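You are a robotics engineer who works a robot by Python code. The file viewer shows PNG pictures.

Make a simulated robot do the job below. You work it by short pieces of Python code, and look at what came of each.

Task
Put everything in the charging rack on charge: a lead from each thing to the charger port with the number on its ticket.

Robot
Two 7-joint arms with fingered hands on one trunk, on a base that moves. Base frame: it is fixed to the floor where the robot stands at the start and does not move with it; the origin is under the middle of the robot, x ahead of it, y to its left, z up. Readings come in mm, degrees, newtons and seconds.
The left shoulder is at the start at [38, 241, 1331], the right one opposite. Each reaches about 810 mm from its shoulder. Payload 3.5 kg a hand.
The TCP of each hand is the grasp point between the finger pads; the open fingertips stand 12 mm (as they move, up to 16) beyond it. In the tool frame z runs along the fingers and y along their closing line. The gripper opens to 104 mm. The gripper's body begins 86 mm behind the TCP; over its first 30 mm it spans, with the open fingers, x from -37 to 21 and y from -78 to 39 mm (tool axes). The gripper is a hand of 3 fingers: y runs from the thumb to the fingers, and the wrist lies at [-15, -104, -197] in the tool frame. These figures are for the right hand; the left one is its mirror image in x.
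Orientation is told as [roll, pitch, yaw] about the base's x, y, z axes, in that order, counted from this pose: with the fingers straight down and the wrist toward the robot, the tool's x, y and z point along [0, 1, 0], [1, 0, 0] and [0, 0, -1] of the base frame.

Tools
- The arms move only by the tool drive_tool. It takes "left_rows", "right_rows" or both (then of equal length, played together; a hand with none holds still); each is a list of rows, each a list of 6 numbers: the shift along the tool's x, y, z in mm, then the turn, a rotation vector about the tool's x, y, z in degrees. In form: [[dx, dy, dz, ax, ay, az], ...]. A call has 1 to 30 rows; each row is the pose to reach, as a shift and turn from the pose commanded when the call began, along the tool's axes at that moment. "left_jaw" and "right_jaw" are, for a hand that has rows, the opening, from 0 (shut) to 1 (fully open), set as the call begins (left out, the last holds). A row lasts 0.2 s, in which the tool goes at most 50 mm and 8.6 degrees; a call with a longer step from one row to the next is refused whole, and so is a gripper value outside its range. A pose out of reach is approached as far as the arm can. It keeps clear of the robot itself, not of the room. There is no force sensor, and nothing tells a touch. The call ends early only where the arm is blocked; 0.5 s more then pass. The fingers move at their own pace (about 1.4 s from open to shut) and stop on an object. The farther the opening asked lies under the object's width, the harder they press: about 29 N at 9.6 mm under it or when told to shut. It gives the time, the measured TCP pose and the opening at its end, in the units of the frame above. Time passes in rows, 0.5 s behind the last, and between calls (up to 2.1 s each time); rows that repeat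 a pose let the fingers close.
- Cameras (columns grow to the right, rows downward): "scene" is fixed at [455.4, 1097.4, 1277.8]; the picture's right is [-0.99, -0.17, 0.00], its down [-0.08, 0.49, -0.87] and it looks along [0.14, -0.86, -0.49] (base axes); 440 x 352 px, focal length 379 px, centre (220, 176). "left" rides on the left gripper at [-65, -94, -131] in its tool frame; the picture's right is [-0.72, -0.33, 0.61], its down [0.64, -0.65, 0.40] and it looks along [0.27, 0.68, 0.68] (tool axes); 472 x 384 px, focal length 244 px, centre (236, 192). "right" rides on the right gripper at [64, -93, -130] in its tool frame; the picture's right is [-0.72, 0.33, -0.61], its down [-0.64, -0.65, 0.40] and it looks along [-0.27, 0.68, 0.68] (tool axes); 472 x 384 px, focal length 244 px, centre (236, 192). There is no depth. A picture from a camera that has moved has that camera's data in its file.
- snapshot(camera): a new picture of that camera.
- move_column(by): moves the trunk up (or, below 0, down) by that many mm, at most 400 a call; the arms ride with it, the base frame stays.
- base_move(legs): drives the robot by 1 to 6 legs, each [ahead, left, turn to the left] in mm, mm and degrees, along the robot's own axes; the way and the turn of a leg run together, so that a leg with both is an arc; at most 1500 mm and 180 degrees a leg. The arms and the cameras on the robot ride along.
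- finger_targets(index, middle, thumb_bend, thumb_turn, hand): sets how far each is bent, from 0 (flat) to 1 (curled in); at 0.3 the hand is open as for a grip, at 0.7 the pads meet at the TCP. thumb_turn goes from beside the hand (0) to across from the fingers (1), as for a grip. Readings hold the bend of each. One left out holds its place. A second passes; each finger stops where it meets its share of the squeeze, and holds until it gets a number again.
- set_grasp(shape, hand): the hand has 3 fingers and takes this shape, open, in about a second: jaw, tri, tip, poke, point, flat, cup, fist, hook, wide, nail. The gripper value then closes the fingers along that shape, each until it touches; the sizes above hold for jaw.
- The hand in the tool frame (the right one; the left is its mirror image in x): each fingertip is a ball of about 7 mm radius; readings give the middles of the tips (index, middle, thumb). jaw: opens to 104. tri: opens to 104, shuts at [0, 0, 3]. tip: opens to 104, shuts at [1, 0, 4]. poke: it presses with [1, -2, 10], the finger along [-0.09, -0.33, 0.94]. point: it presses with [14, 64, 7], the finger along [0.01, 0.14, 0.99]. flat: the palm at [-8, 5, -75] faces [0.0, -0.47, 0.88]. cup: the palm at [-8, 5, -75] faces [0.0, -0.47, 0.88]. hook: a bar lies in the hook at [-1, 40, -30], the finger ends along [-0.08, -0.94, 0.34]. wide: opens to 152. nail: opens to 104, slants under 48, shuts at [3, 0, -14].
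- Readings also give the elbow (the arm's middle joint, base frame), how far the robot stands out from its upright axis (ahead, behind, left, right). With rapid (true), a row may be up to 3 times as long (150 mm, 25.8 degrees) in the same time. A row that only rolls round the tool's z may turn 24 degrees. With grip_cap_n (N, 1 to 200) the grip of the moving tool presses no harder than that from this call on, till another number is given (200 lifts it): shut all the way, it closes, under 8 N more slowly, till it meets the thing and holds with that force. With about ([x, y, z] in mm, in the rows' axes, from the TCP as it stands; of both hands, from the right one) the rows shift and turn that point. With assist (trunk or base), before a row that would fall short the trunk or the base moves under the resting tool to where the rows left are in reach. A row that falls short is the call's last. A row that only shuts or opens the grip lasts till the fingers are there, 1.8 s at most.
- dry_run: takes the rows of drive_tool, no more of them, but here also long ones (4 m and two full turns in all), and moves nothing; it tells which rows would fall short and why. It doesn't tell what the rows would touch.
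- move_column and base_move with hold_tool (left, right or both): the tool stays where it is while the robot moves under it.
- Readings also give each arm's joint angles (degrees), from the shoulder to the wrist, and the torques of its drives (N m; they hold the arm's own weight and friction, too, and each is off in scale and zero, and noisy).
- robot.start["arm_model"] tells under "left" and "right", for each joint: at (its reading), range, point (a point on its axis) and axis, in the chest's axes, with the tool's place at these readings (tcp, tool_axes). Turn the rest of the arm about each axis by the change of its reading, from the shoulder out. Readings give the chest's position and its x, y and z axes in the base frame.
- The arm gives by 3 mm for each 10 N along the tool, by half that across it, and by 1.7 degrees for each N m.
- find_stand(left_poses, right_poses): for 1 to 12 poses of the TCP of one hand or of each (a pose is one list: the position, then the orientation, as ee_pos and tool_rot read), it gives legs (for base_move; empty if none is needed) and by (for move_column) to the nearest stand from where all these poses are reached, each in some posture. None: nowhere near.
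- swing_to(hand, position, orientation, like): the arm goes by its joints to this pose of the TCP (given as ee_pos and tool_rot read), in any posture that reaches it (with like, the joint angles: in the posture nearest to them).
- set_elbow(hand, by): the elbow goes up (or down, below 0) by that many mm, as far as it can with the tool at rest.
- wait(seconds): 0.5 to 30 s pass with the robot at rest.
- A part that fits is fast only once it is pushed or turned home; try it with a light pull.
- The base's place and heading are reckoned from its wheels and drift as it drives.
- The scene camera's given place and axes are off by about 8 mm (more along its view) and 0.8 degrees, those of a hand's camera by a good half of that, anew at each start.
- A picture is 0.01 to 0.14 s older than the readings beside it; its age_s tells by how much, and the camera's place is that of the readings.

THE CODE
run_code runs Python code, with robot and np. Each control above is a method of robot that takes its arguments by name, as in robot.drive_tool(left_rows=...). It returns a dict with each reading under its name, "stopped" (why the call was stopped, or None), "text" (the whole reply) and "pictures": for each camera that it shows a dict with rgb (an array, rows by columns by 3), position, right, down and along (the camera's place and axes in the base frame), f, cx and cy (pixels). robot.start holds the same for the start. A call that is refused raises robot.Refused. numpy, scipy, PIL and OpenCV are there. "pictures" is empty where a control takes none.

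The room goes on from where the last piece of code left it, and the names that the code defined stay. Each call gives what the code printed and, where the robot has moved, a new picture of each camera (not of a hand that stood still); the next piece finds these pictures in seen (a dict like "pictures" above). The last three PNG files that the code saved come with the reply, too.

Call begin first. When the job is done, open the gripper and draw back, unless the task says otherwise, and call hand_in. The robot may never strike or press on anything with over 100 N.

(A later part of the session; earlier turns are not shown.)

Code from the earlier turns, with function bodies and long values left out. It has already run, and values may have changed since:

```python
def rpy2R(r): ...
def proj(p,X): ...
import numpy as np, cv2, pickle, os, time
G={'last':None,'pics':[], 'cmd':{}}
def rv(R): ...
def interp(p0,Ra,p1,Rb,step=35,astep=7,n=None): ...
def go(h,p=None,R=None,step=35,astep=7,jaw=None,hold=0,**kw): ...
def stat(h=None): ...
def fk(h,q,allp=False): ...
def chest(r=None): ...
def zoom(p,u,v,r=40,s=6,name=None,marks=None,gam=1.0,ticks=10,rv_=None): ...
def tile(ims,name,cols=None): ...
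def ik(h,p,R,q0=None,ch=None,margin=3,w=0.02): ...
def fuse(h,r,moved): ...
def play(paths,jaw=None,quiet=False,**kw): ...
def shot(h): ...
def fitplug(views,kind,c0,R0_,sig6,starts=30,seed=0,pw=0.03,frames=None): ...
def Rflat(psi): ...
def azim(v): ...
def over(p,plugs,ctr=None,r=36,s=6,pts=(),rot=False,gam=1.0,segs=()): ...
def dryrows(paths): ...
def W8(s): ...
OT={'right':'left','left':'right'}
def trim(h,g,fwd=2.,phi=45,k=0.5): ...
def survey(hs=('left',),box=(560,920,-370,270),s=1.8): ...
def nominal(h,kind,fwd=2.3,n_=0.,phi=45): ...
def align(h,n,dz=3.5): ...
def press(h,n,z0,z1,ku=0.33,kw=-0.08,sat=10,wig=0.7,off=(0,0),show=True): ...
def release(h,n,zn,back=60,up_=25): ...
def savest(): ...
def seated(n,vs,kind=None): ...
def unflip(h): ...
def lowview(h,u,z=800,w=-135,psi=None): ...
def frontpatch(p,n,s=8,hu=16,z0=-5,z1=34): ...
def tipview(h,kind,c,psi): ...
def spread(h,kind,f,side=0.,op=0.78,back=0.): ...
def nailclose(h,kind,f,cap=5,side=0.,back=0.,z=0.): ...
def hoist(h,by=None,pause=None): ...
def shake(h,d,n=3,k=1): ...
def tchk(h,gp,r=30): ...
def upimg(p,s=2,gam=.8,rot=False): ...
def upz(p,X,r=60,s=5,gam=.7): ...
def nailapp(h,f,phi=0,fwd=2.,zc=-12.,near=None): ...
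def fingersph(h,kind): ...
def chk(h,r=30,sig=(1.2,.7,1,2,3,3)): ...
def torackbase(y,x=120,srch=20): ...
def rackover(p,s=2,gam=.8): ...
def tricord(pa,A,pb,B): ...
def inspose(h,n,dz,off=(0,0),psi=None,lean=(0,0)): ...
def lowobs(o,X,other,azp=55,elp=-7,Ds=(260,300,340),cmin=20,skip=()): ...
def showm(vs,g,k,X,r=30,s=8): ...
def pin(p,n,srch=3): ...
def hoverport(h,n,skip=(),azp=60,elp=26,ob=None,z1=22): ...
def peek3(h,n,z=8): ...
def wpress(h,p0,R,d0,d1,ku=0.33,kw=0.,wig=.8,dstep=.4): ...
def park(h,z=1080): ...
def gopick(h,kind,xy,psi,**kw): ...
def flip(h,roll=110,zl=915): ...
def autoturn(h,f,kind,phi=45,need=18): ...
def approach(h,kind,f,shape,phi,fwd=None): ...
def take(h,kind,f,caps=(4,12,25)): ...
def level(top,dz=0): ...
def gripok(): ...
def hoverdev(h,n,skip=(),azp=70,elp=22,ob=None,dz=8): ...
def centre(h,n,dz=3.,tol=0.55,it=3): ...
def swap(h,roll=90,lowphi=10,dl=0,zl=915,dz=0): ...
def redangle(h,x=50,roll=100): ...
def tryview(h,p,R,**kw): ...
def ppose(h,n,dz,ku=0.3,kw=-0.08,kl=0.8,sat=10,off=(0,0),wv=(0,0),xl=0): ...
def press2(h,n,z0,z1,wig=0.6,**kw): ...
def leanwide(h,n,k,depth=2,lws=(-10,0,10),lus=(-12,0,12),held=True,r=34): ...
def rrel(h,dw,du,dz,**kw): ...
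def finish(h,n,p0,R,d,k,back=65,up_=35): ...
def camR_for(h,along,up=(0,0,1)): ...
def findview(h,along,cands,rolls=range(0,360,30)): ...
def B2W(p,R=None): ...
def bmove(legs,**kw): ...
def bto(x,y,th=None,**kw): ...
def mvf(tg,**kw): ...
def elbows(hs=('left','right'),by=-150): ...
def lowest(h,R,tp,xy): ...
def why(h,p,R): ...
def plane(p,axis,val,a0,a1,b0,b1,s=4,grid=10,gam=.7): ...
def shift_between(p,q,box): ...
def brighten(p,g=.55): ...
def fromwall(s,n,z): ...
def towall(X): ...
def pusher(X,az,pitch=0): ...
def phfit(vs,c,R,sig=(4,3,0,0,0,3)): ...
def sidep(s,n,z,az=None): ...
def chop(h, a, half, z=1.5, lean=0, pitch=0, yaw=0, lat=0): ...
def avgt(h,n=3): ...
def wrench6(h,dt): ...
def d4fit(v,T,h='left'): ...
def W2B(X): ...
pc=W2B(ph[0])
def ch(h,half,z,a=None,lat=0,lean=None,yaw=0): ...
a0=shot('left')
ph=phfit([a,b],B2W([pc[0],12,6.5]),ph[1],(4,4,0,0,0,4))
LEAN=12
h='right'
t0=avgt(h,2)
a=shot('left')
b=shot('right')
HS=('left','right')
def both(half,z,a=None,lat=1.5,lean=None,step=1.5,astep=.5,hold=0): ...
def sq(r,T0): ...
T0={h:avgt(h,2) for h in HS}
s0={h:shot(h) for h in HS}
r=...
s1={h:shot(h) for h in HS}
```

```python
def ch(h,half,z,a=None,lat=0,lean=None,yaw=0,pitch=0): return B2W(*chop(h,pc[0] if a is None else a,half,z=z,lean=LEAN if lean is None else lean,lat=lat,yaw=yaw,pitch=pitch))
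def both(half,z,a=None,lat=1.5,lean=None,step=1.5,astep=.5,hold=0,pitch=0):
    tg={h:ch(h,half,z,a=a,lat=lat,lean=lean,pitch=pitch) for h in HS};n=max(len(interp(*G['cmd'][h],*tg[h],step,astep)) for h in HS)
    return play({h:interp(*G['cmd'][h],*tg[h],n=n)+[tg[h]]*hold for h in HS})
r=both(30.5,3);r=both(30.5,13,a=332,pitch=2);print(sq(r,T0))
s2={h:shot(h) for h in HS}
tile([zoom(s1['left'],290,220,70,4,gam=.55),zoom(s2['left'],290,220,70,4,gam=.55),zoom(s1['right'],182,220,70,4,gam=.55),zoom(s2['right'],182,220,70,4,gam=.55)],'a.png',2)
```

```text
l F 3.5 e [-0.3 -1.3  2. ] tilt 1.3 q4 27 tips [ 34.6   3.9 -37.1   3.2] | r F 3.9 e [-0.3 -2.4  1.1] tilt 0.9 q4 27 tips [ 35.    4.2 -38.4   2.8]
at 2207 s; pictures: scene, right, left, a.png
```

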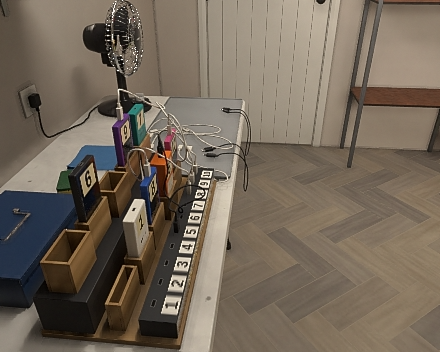

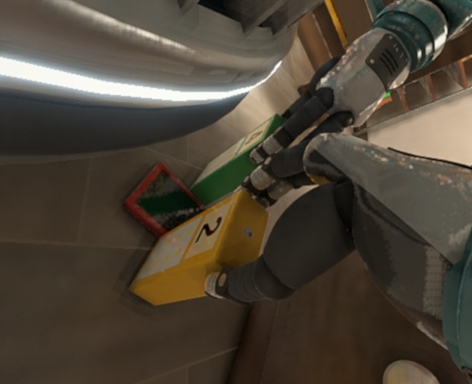

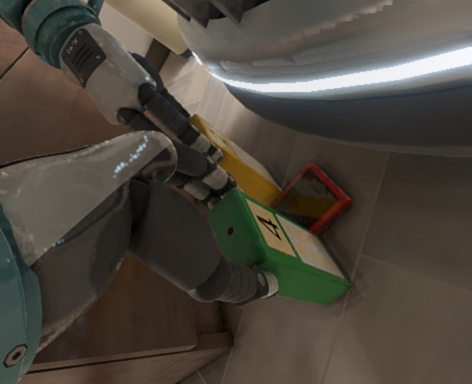

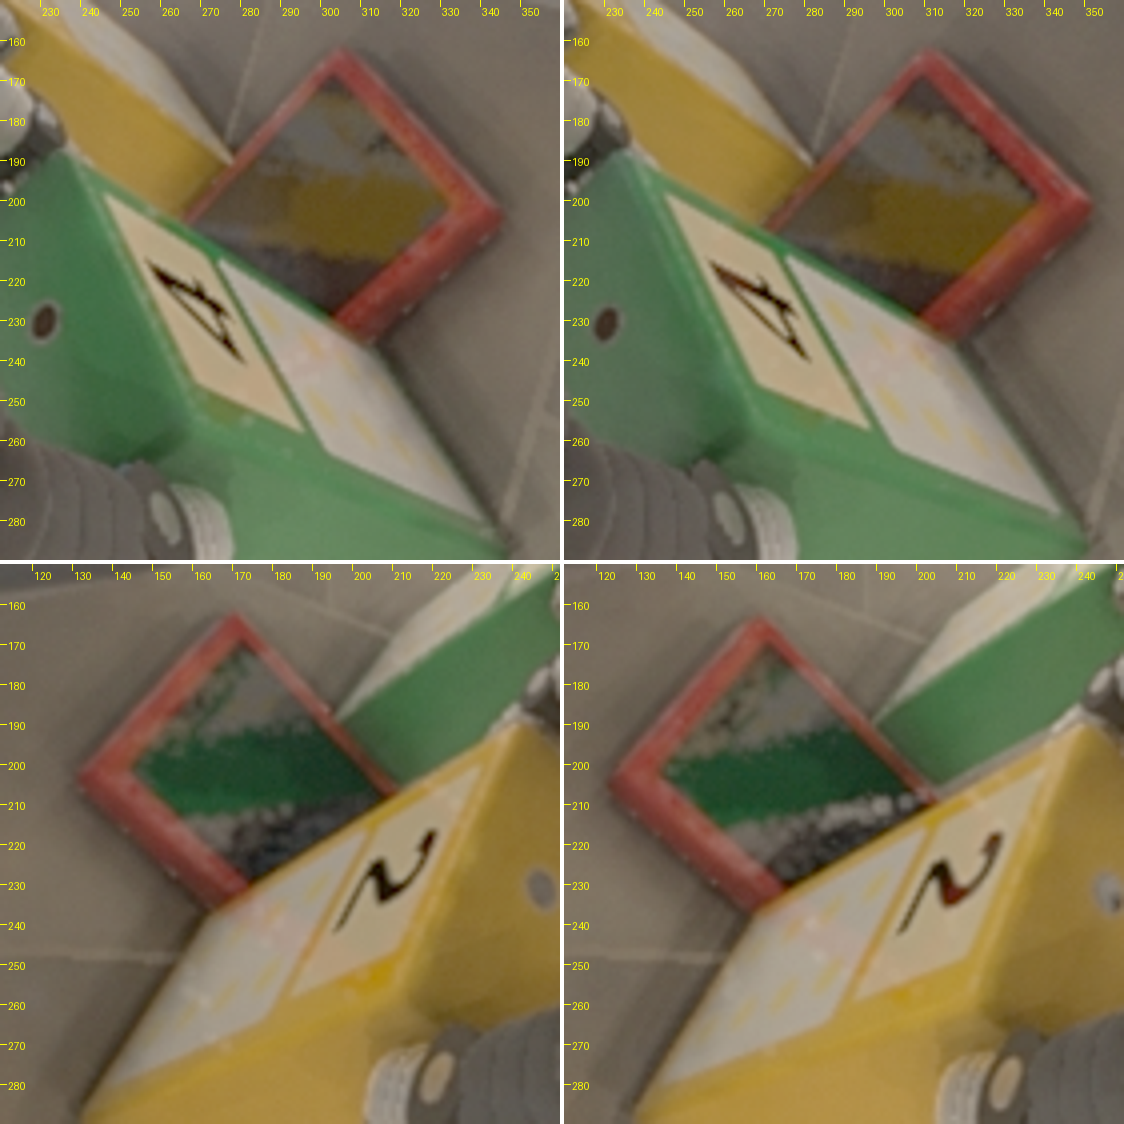

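```python
def phone3(vs,z,a):
    g=fitplug(vs,'PH',B2W([a,1.5,z]),Rflat(G['last']['robot x, y, heading'][2]),(4,3,4,3,6,3),16,pw=0.01)
    print('phone',W2B(g[0]).round(1),'el %.1f'%np.degrees(np.arcsin(g[1][2,0])),'roll %.1f'%np.degrees(np.arcsin(g[1][2,1])),g[2]);return g
r=both(30,45,a=340,pitch=3,lean=4,step=4,astep=1);print(sq(r,T0))
s3={h:shot(h) for h in HS};phone3(list(s3.values()),46,338)
r=W8(20);[fuse(h,r,0) for h in HS];print(sq(r,T0));s4={h:shot(h) for h in HS}
tile([zoom(s3['left'],290,230,80,4,gam=.55),zoom(s4['left'],290,230,80,4,gam=.55),zoom(s3['right'],182,230,80,4,gam=.55),zoom(s4['right'],182,230,80,4,gam=.55)],'a.png',2)
print(shift_between(s3['left'],s4['left'],(285,240,325,280)),shift_between(s3['right'],s4['right'],(147,240,187,280)))
```

```text
l F 0.1 e [ 1.2 -0.3  0.6] tilt 0.1 q4 44 tips [ 35.5   4.2 -37.5   2.8] | r F -0.3 e [-1.2  0.5 -1.2] tilt -0.1 q4 44 tips [ 36.2   3.6 -38.2   2.9]
phone [336.8   1.4  32.3] el -0.4 roll 2.7 1.42
l F -0.0 e [ 1.1 -0.   0.6] tilt 0.1 q4 44 tips [ 34.4   3.7 -37.5   2.8] | r F -0.2 e [-0.9  0.4 -1.1] tilt 0.1 q4 44 tips [ 36.2   3.6 -38.2   2.9]
(0.998, array([-0.24,  0.41])) (0.984, array([1.04, 0.27]))
at 2230 s; pictures: scene, right, left, a.png
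```

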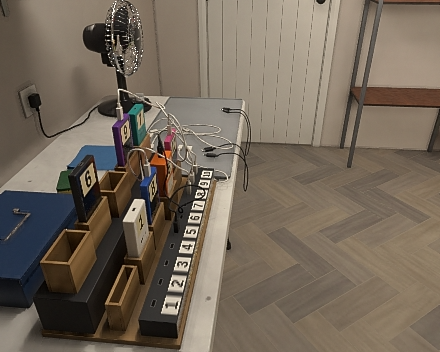

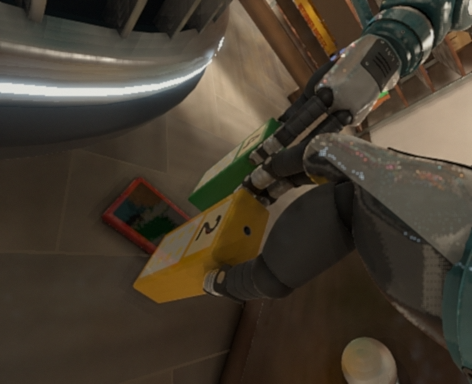

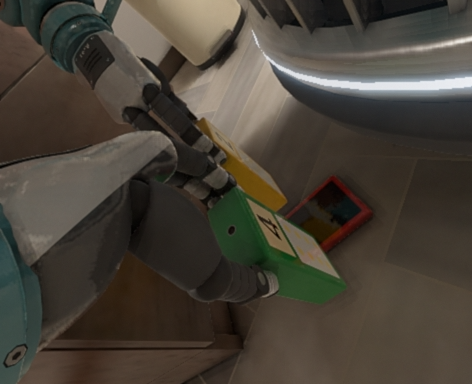

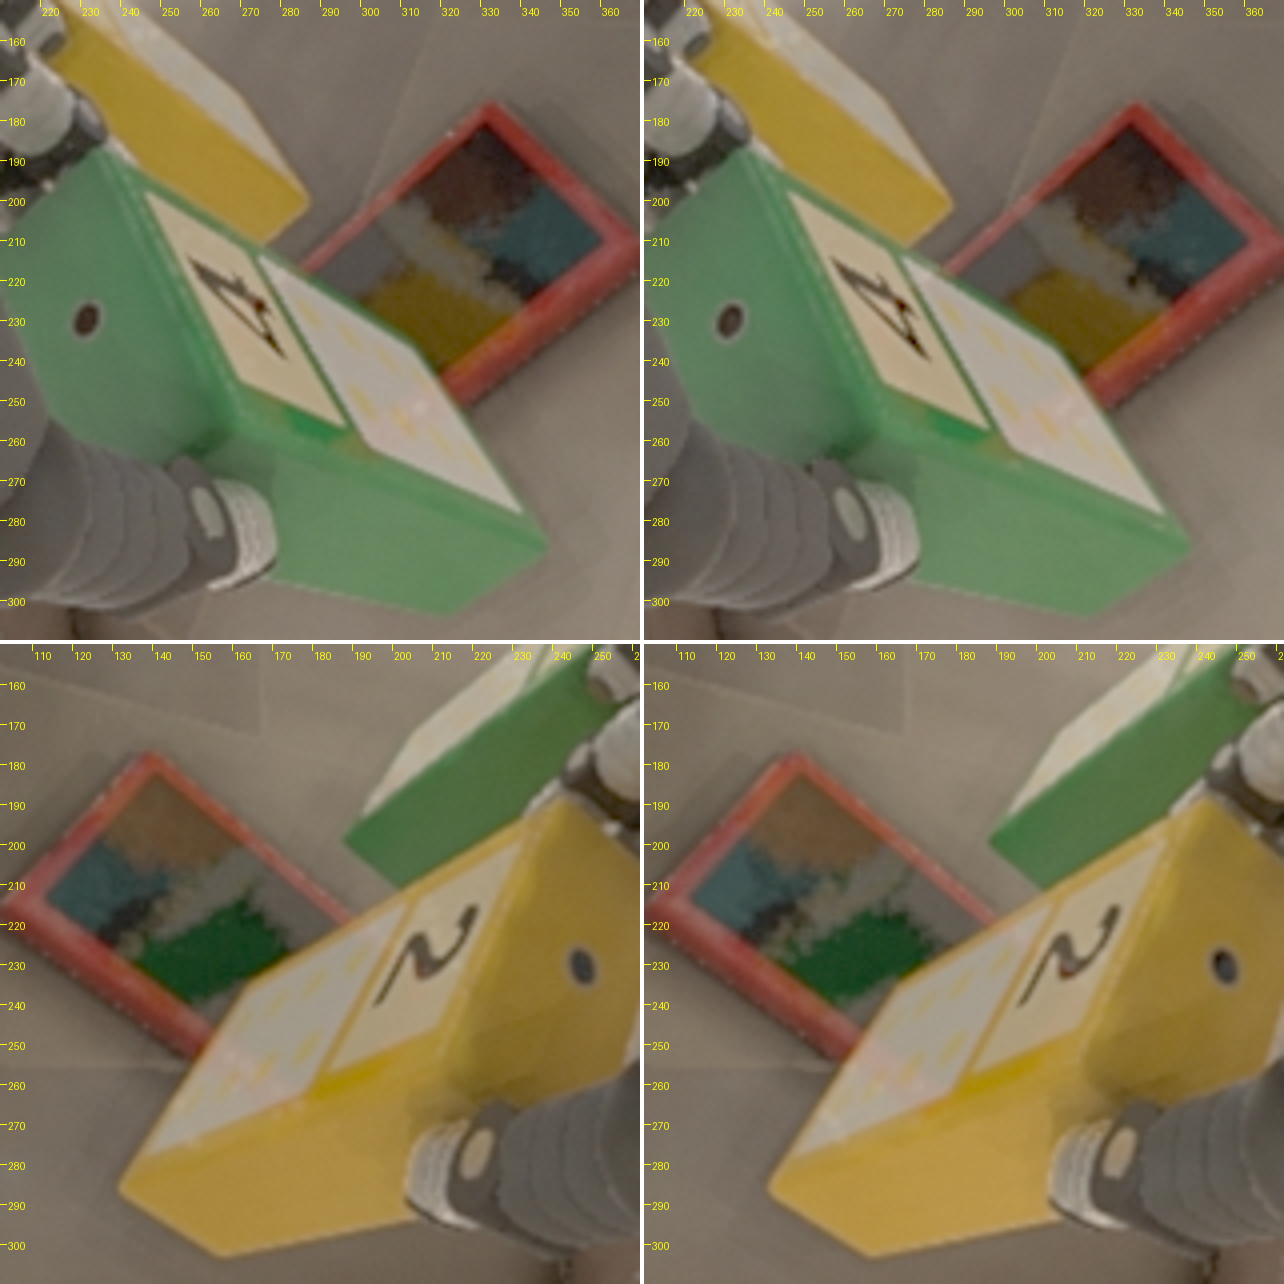

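```python
for nm,s in (('s0',s0),('s1',s1),('s2',s2),('s3',s3)):
    g=phone3(list(s.values()),7 if nm!='s2' else 11,330)
    for h in HS: d4fit(s[OT[h]],s[h]['T'],h)
    if nm=='s2': tile([over(p,[('PH',g[0],g[1])],ctr=g[0]+[0,0,10],r=60,s=7,gam=.55,rot=True) for p in s.values()],'a.png')
```

```text
phone [330.    1.    7.7] el 1.0 roll -0.1 1.56
left unit in hand: bottom [ -3.2  -1.1 127.6] axis [-0.02 -0.01  1.  ] wide [-0.01  1.    0.01] 2.32
right unit in hand: bottom [  2.7   0.  128.6] axis [0.02 0.   1.  ] wide [ 0.01  1.   -0.  ] 2.16
phone [330.5   3.3   7.4] el 3.5 roll 1.7 1.54
left unit in hand: bottom [ -3.5  -2.4 127.3] axis [-0.02 -0.03  1.  ] wide [-0.02  1.    0.03] 2.23
right unit in hand: bottom [  1.9  -2.9 128. ] axis [ 0.01 -0.03  1.  ] wide [0.01 1.   0.03] 2.04
phone [327.8   0.5   8.6] el 3.0 roll 0.1 1.59
left unit in hand: bottom [ -6.5  -1.7 126.4] axis [-0.05 -0.01  1.  ] wide [-0.01  1.    0.01] 1.74
right unit in hand: bottom [  5.1  -1.9 126.9] axis [ 0.04 -0.02  1.  ] wide [0.03 1.   0.02] 1.99
phone [330.1   0.9   0.2] el -0.1 roll -0.9 1.77
left unit in hand: bottom [ -3.8  -1.8 126.5] axis [-0.02 -0.02  1.  ] wide [-0.01  1.    0.02] 2.1
right unit in hand: bottom [  3.2  -1.  127.5] axis [ 0.02 -0.01  1.  ] wide [0.01 1.   0.01] 1.93
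at 2230 s; pictures: a.png
```

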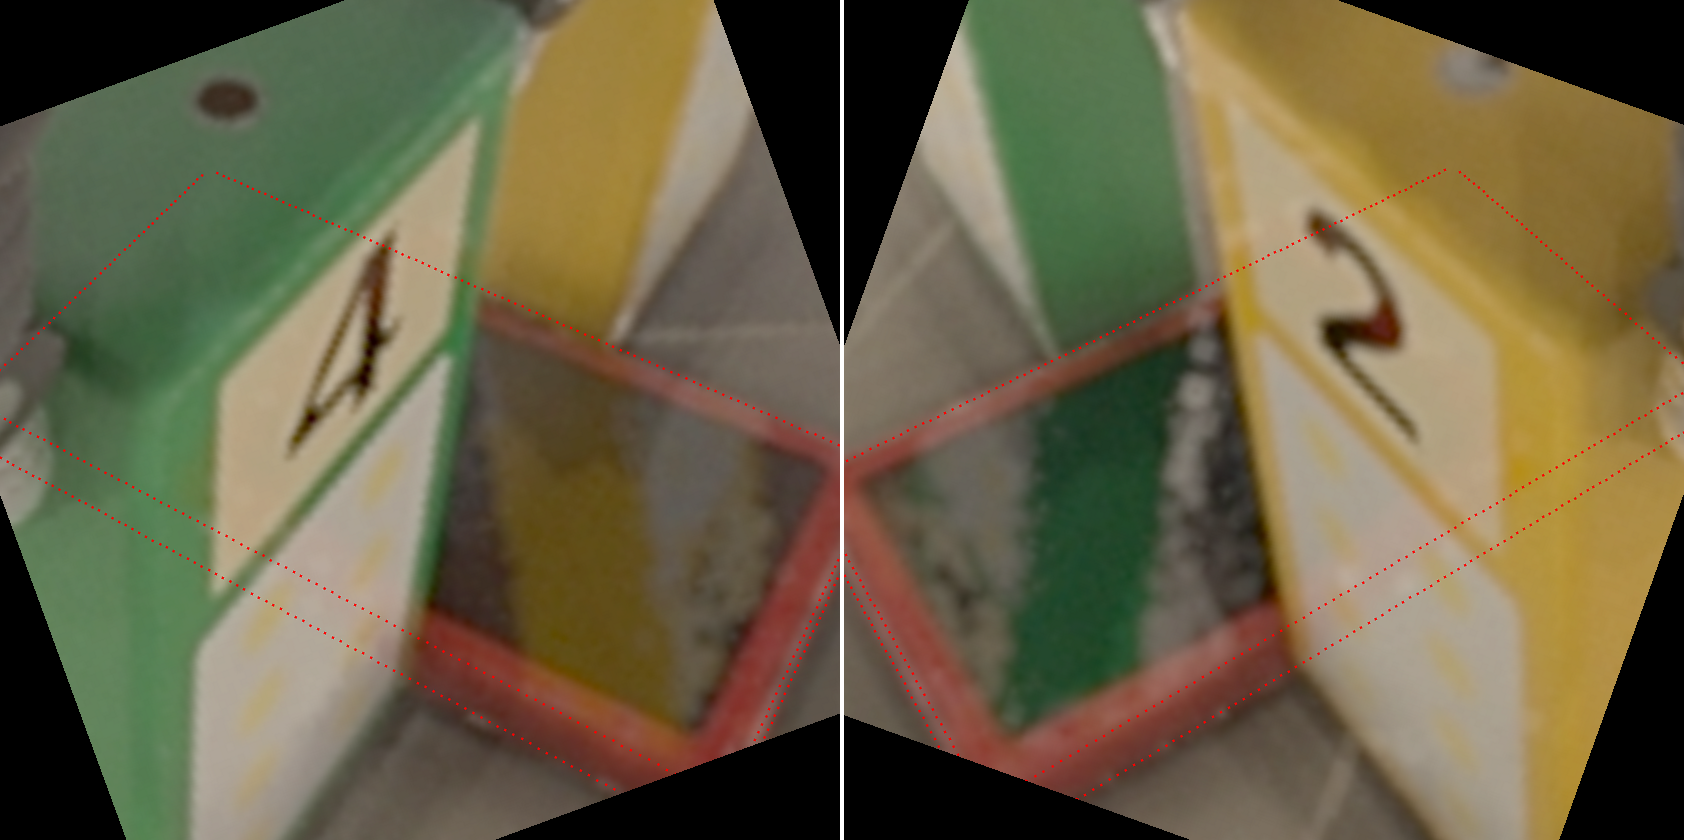

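```python
open('/workdir/notes.txt','a').write('chopstick lift with 4N slipped (<3cm). plan: squeeze near end, pivot phone upright in free floor, return tools, pinch across width with left tip (yaw10), lay on table, repick top end.\n')
G['contact']['left']=G['contact']['right']=False
both(85,70,a=340,lean=0,step=6,astep=1,pitch=0);bmove([[-66,0,0]])
a=shot('left');b=shot('right')
ph=phfit([a,b],B2W([396,2,6.5]),ph[1],(5,5,0,0,0,4));pc=W2B(ph[0]);print(pc,azim(ph[1][:,0])-G['last']['robot x, y, heading'][2])
print('foot',W2B(fromwall(0,0,0)),'drawer',W2B(fromwall(75,-18,0)),'knob',W2B(fromwall(125,-50,180)))
tile([over(p,[('PH',ph[0],ph[1])],ctr=ph[0]+[0,0,20],r=70,s=6,gam=.55,rot=True) for p in (b,a)],'a.png')
```

```text
STOPPED: stopped in row 10 (left hand): the arm was blocked; the commanded pose is now the measured one
Traceback (most recent call last):
  File "code327", line 3, in <module>
    both(85,70,a=340,lean=0,step=6,astep=1,pitch=0);bmove([[-66,0,0]])
    ~~~~^^^^^^^^^^^^^^^^^^^^^^^^^^^^^^^^^^^^^^^^^^^
  File "code324", line 4, in both
    return play({h:interp(*G['cmd'][h],*tg[h],n=n)+[tg[h]]*hold for h in HS})
Exception: stopped
at 2233 s; pictures: scene, right, left
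```

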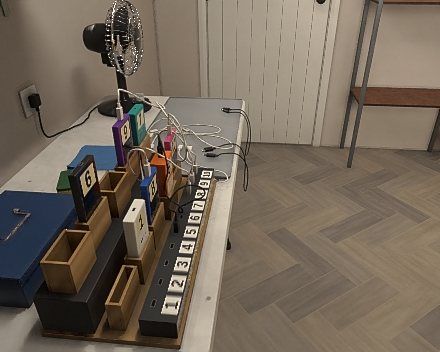

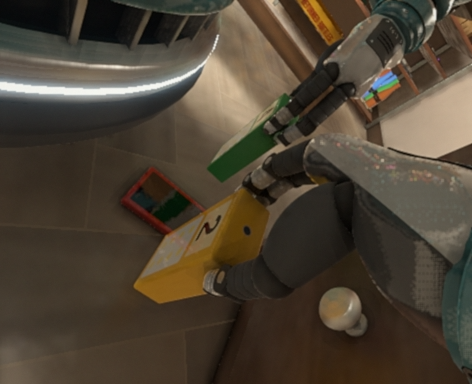

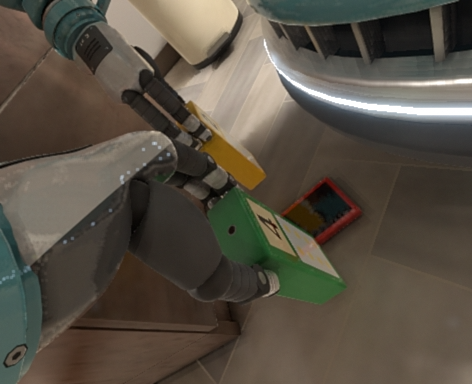

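```python
print(G['last']['text'][:1500]);stat();print(G['last']['left_elbow'],G['last']['right_elbow'])
b=shot('right');upimg(b,2,.6,True).save('a.png')
```

```text
time: 2232.9
left_ee_pos: [-3.3, 1189.9, 194.8]
left_tool_rot: [0.8, -1.0, 10.8]
left_opening: 51.0
left_shape: tri
left_bend: [0.48, 0.48, 0.54, 0.99]
left_fingertips: [[-9.2, 36.2, 4.9], [9.4, 35.3, 3.9], [-0.7, -37.5, 2.8]]
left_joint angles: [27.5, 15.6, -47.2, 57.6, 71.4, -34.4, -97.4]
left_joint torques: [2.46, 0.38, 1.44, 3.69, 0.47, -0.2, 0.13]
left_elbow: [-190.0, 1015.5, 601.2]
right_ee_pos: [181.3, 1230.3, 190.5]
right_tool_rot: [-1.2, -1.2, -168.9]
right_opening: 52.2
right_shape: tri
right_bend: [0.48, 0.48, 0.54, 1.0]
right_fingertips: [[8.6, 36.2, 3.6], [-8.4, 35.8, 4.3], [0.2, -38.2, 2.9]]
right_joint angles: [26.1, 15.4, -41.7, 56.3, 72.4, -37.0, -103.1]
right_joint torques: [2.87, 0.35, 0.84, 3.65, 0.57, -0.23, 0.02]
right_elbow: [404.4, 1128.8, 602.1]
left joints allow a turn about the tool's z of: [70.0, -60.0]
right joints allow a turn about the tool's z of: [60.0, -80.0]
trunk travel left (down, up): [-2.0, 752.0]
robot x, y, heading: [146.0, 875.6, 101.1]
stands out: [401.0, 240.0, 378.0, 377.0]
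chest position: [113.4, 1040.6, 908.1]
chest axes: [[-0.1697, 0.8661, -0.4702], [-0.9813, -0.1923, 0.0], [-0.0904, 0.4614, 0.8826]]
stopped in row 10 (left hand): the arm was blocked; the commanded pose is now the measured one
left [  -3.3 1189.9  194.8] [ 0.8 -1.  10.8] open 51.0 err [0. 0. 0.] [0. 0. 0.] q [ 28.  16. -47.  58.  71. -34. -97.]
right [ 181.3 1230.3  190.5] [  -1.2   -1.2 -168.9] open 52.2 err [0. 0. 0.] [0. 0. 0.] q [  26.   15.  -42.   56.   72.  -37. -103.]
base [146.0, 875.6, 101.1] chest [113.4, 1040.6, 908.1] [-0.1697, 0.8661, -0.4702] out [401.0, 240.0, 378.0, 377.0] t 2232.9
[-190.0, 1015.5, 601.2] [404.4, 1128.8, 602.1]
at 2233 s; pictures: a.png
```

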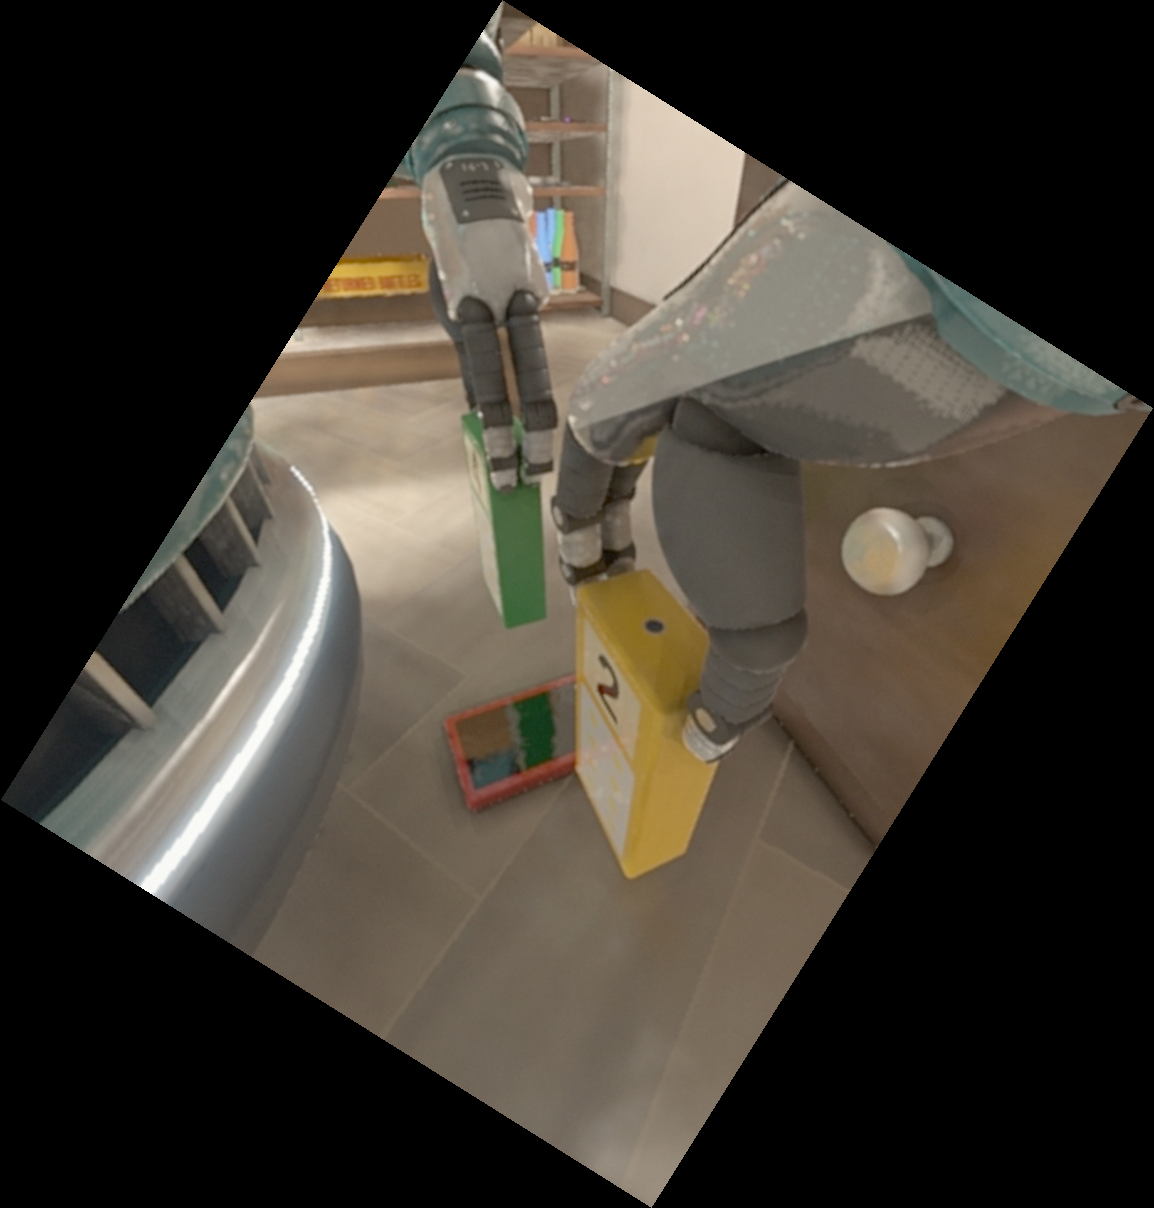

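```python
open('/workdir/notes.txt','a').write('MISHAP: left arm blocked (t=2232), probably elbow/forearm on low table edge/carton (edge x~-205 at y1015, z533).\n')
bmove([[0,-80,0],[-66,0,0]])
mvf({'right':B2W([380,-120,330],rpy2R([0,-35,90]))},step=10,astep=3)
stat();print(G['last']['left_elbow'],G['last']['right_elbow'])
b=shot('right');upimg(b,2,.6,True).save('a.png')
```

```text
left [  88.1 1140.6  194.7] [ 0.8 -1.  10.9] open 51.6 err [ 0.1 -0.4 -0.1] [0. 0. 0.] q [ 27.  16. -47.  58.  71. -34. -97.]
right [ 279.4 1222.4  327.4] [   0.3  -34.7 -168.7] open 52.2 err [ 0.22  0.07 -0.66] [-0.05 -0.09  0.02] q [  24.   24.  -26.   66.  108.  -69. -123.]
base [236.1, 825.6, 101.4] chest [204.9, 992.3, 908.9] [-0.1703, 0.8661, -0.47] out [446.0, 240.0, 379.0, 423.0] t 2238.5
[-98.0, 965.2, 603.0] [548.9, 1082.2, 617.2]
at 2239 s; pictures: scene, right, left, a.png
```

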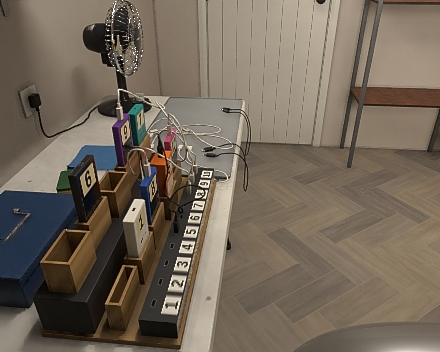

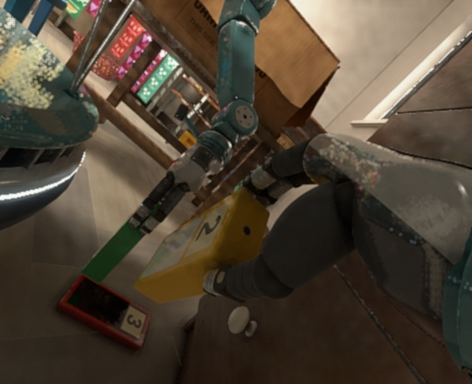

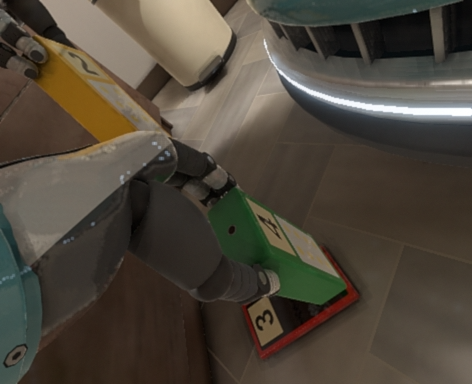

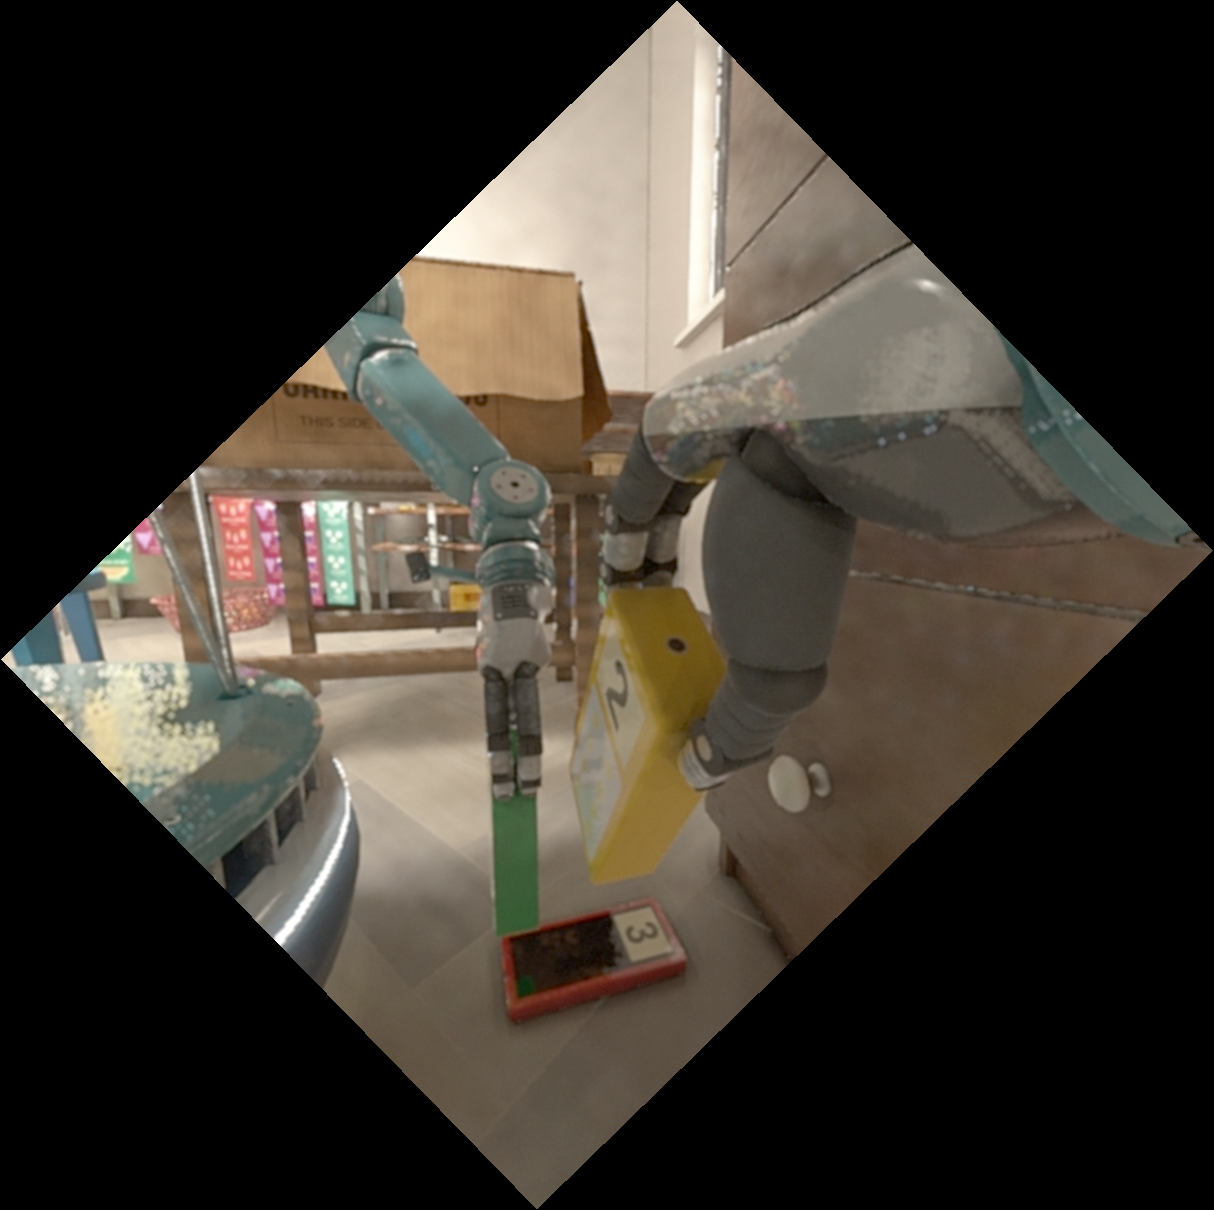

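```python
print('carton corner predicted',proj(b,[-301.9,1209.6,734]),'flap corner',proj(b,[-247,1246,533]));zoom(b,320,80,50,8,gam=.6,marks=[proj(b,[-301.9,1209.6,734])]).save('b.png')
a=shot('left');ph=phfit([a,b],B2W([396,82,6.5]),ph[1],(5,5,0,0,0,4));pc=W2B(ph[0]);print(pc,azim(ph[1][:,0])-G['last']['robot x, y, heading'][2])
mvf({'right':B2W([335,-125,195],rpy2R([0,0,90])),'left':B2W([335,150,180],rpy2R([0,0,-90]))},step=10,astep=3)
print(G['last']['left_elbow'])
bmove([[float(pc[0]-330),0,0]]);pc=W2B(ph[0]);print(pc);LEAN=12
mvf({'left':[ch('left',50,30,lat=pc[1]),ch('left',48,3,lat=pc[1])]},step=5,astep=2);print(G['last']['left_elbow'])
go('left',*ch('left',36,2.5,lat=pc[1]-5),step=3);go('left',*ch('left',36,2.5,lat=3.5),step=5)
go('left',*ch('left',44,3,lat=3.5),step=4);go('left',*ch('left',50,30,lat=3.5),step=6)
bmove([[-67,0,0]]);stat();print(G['last']['left_elbow'])
a=shot('left');b=shot('right');ph=phfit([a,b],B2W([397,0,6.5]),ph[1],(5,5,0,0,0,4));pc=W2B(ph[0]);print(pc,azim(ph[1][:,0])-G['last']['robot x, y, heading'][2])
tile([over(p,[('PH',ph[0],ph[1])],ctr=ph[0]+[0,0,20],r=70,s=6,gam=.55,rot=True) for p in (b,a)],'a.png')
```

```text
carton corner predicted [344.89  60.41] flap corner [305.46 121.89]
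phone near [  82.1 -234.     6.5] far [ 71.  -86.4   6.5] az 101.7 el -0.0 2.28
[400.52  76.91   6.5 ] 0.3064681535957732
[-120.7, 961.6, 607.8]
[327.64  80.76   6.5 ]
[-73.8, 1047.2, 597.6]
left [  96.5 1110.2  156.7] [11.9  0.2 11.2] open 51.4 err [0. 0. 0.] [0. 0. 0.] q [  17.    4.  -26.   47.   75.  -28. -135.]
right [ 289.6 1182.5  194.9] [  -0.1   -0.2 -168.5] open 52.2 err [0. 0. 0.] [0. 0. 0.] q [  25.   18.  -42.   60.   71.  -38. -100.]
base [234.6, 831.8, 101.3] chest [202.6, 996.6, 908.5] [-0.1698, 0.8659, -0.4705] out [398.0, 240.0, 317.0, 392.0] t 2255.6
[-41.0, 931.6, 602.5]
phone near [ 160.4 -229.8    6.5] far [155.6 -81.9   6.5] az 99.2 el -0.0 1.18
[392.79  -4.2    6.5 ] -2.065453760815359
at 2256 s; pictures: scene, right, left, b.png, a.png
```

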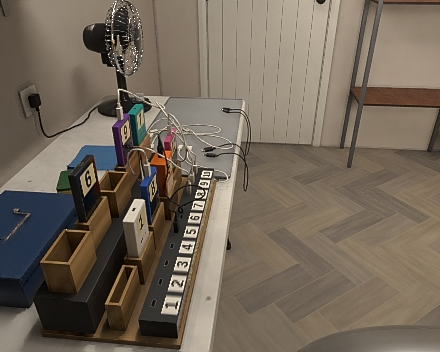

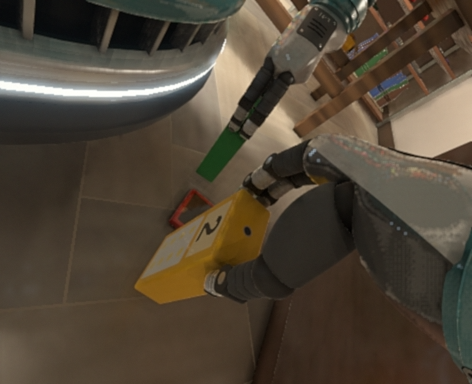

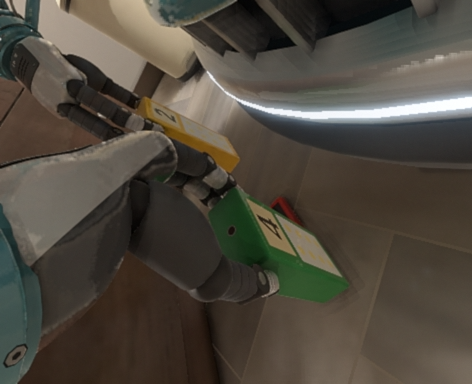

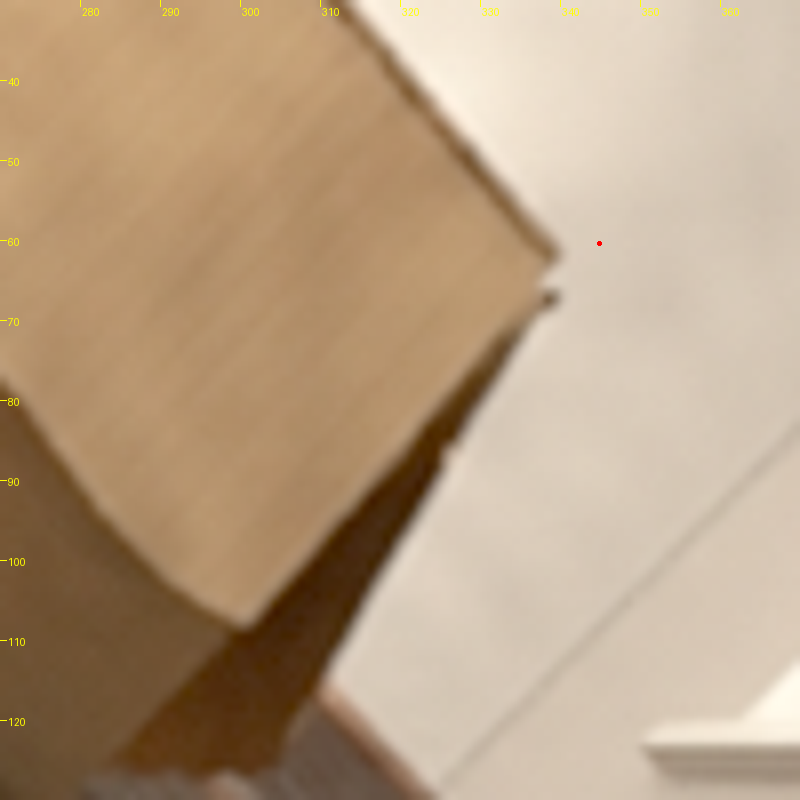

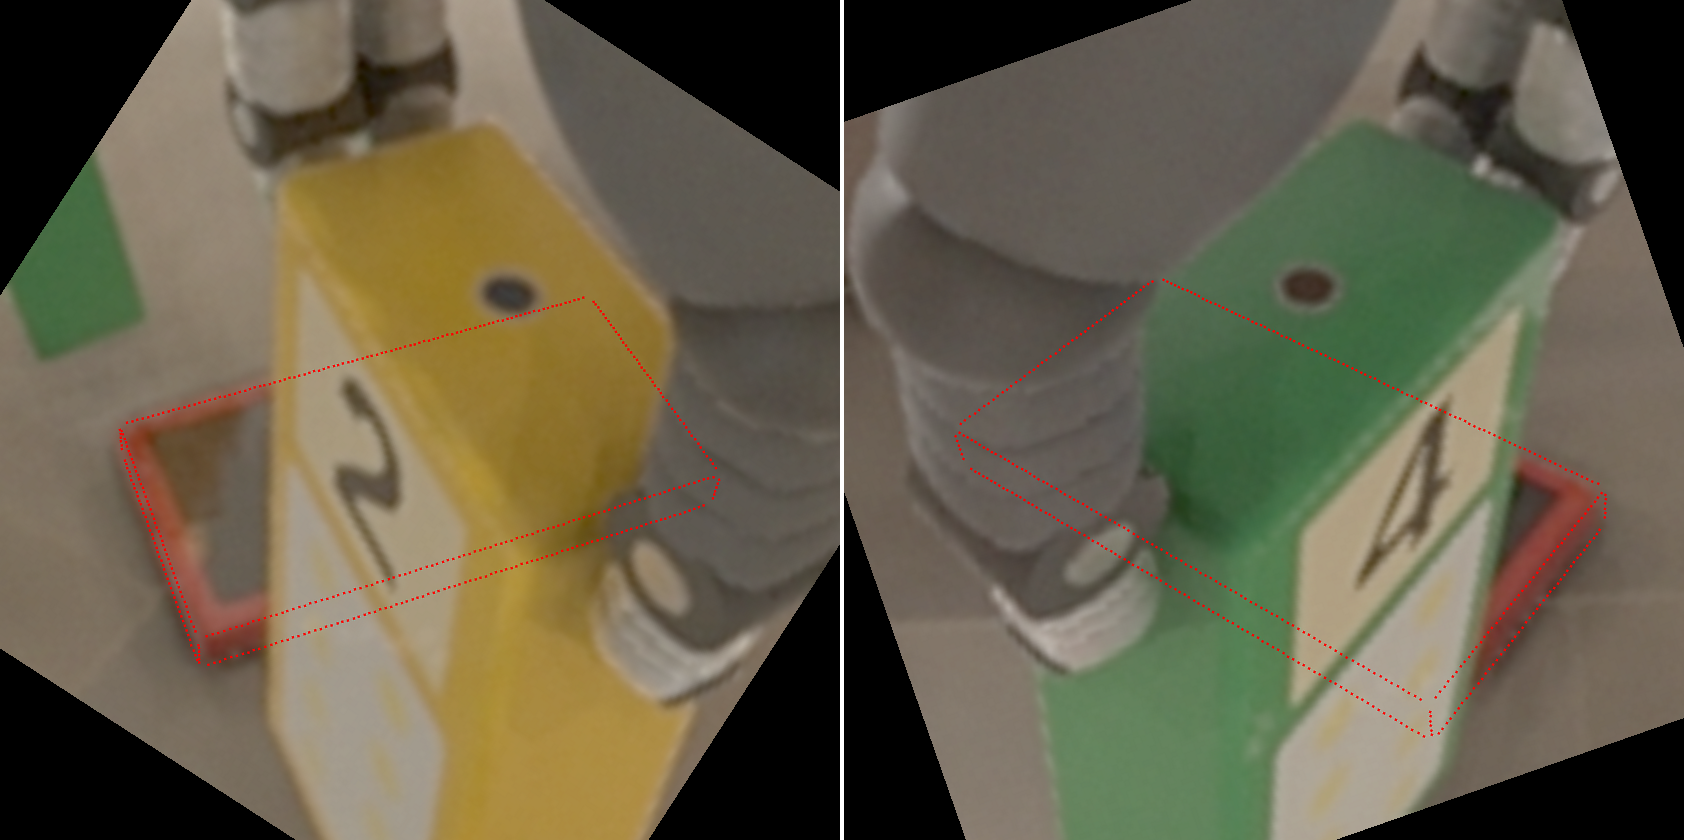

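```python
A0=325;LAT=-1.5
mvf({h:[ch(h,50,30,a=A0,lat=LAT),ch(h,47,8,a=A0,lat=LAT)] for h in HS},step=5,astep=1.5,hmn=0)
G['contact']['left']=G['contact']['right']=True
both(46,2.2,a=A0,lat=LAT);r=both(42,2.2,a=A0,lat=LAT);T0={h:avgt(h,2) for h in HS}
for half in (37,33,29.5):
    r=both(half,2.2,a=A0,lat=LAT);print(half,sq(r,T0))
s1={h:shot(h) for h in HS}
r=both(29,14,a=A0+1,lat=LAT,lean=10,pitch=1,step=2);print(14,sq(r,T0));s2={h:shot(h) for h in HS}
r=both(29,32,a=A0+2,lat=LAT,lean=7,pitch=1.5,step=3,astep=1);print(32,sq(r,T0));s3={h:shot(h) for h in HS}
tile([zoom(s[h],295 if h=='left' else 177,215,50,5,gam=.55) for h in HS for s in (s1,s2,s3)],'a.png',3)
```

```text
37 l F 0.3 e [ 2.  -1.  -0.4] tilt 0.2 q4 13 tips [ 36.2   4.9 -38.    2.1] | r F 0.2 e [ 1.4 -2.  -2.7] tilt 0.0 q4 13 tips [ 36.5   4.1 -38.    2.4]
33 l F 0.8 e [ 2.  -4.5 -0.7] tilt 0.4 q4 14 tips [ 36.2   4.9 -38.    2.1] | r F 0.8 e [ 0.8 -2.5 -1. ] tilt 0.5 q4 16 tips [ 36.5   4.1 -37.8   3.4]
29.5 l F 2.3 e [ 2.1 -5.  -1.9] tilt 0.6 q4 13 tips [ 35.9   4.5 -37.6   3.4] | r F 2.4 e [-0.7 -3.4 -1.9] tilt 0.9 q4 14 tips [ 36.5   4.1 -37.8   3.4]
14 l F 3.2 e [ 2.  -4.  -1.1] tilt 0.7 q4 30 tips [ 35.9   4.5 -37.4   3. ] | r F 3.2 e [-0.9 -3.4 -1.8] tilt 1.0 q4 31 tips [ 36.5   4.1 -37.8   3.4]
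32 l F 2.8 e [ 1.4 -3.7 -0.3] tilt 0.9 q4 42 tips [ 35.9   4.5 -37.4   3. ] | r F 2.8 e [ 0.2 -5.5 -2.1] tilt 0.9 q4 42 tips [ 36.5   4.1 -38.    3.4]
at 2273 s; pictures: scene, right, left, a.png
```

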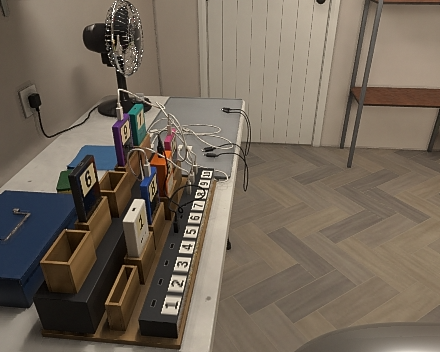

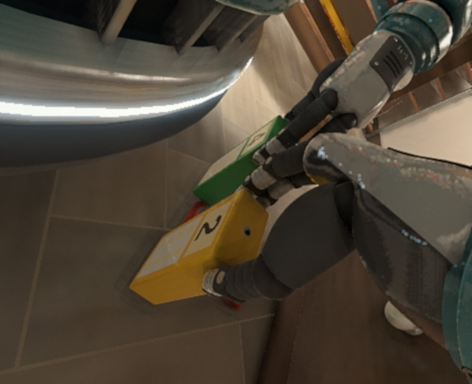

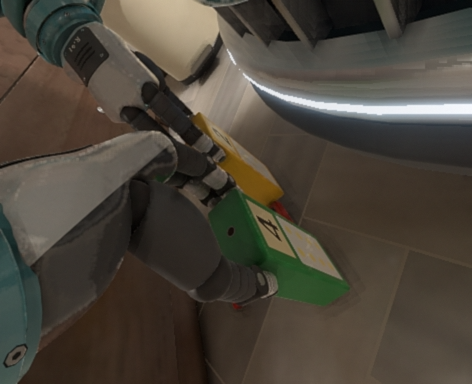

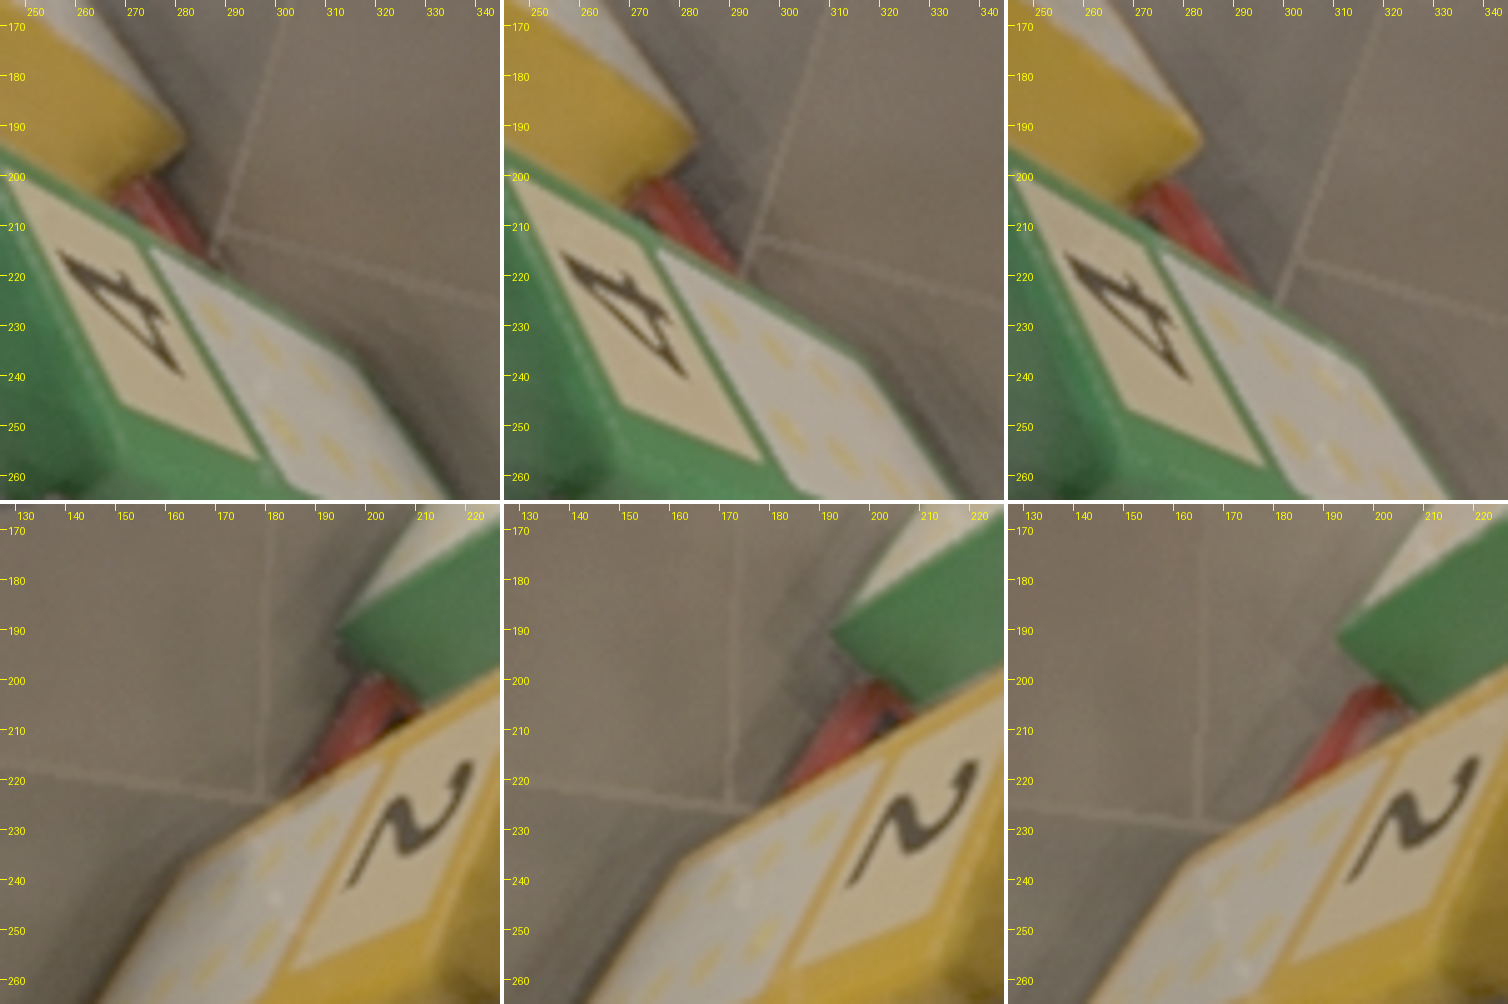

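```python
r=both(28,60,a=A0+2,lat=LAT,lean=3,pitch=3.5,step=5,astep=1);print(60,sq(r,T0));s4={h:shot(h) for h in HS}
r=both(28,95,a=A0+2,lat=LAT,lean=0,pitch=3.5,step=6,astep=1);print(95,sq(r,T0),G['last']['left_elbow']);s5={h:shot(h) for h in HS}
tile([zoom(s[h],295 if h=='left' else 177,215,50,5,gam=.55) for h in HS for s in (s3,s4,s5)],'a.png',3)
```

```text
60 l F 3.6 e [ 1.4 -3.9 -0.2] tilt 0.6 q4 53 tips [ 35.9   4.5 -37.4   3. ] | r F 4.5 e [ 0.4 -4.1 -1.9] tilt 0.9 q4 53 tips [ 36.5   4.1 -38.3   2.9]
95 l F 4.7 e [ 0.1 -4.7 -0.9] tilt 0.6 q4 66 tips [ 35.9   4.5 -37.4   3. ] | r F 5.1 e [ 2.1 -3.6 -1.2] tilt 0.9 q4 67 tips [ 36.5   4.1 -38.3   2.9] [-95.6, 945.9, 606.5]
at 2276 s; pictures: scene, right, left, a.png
```

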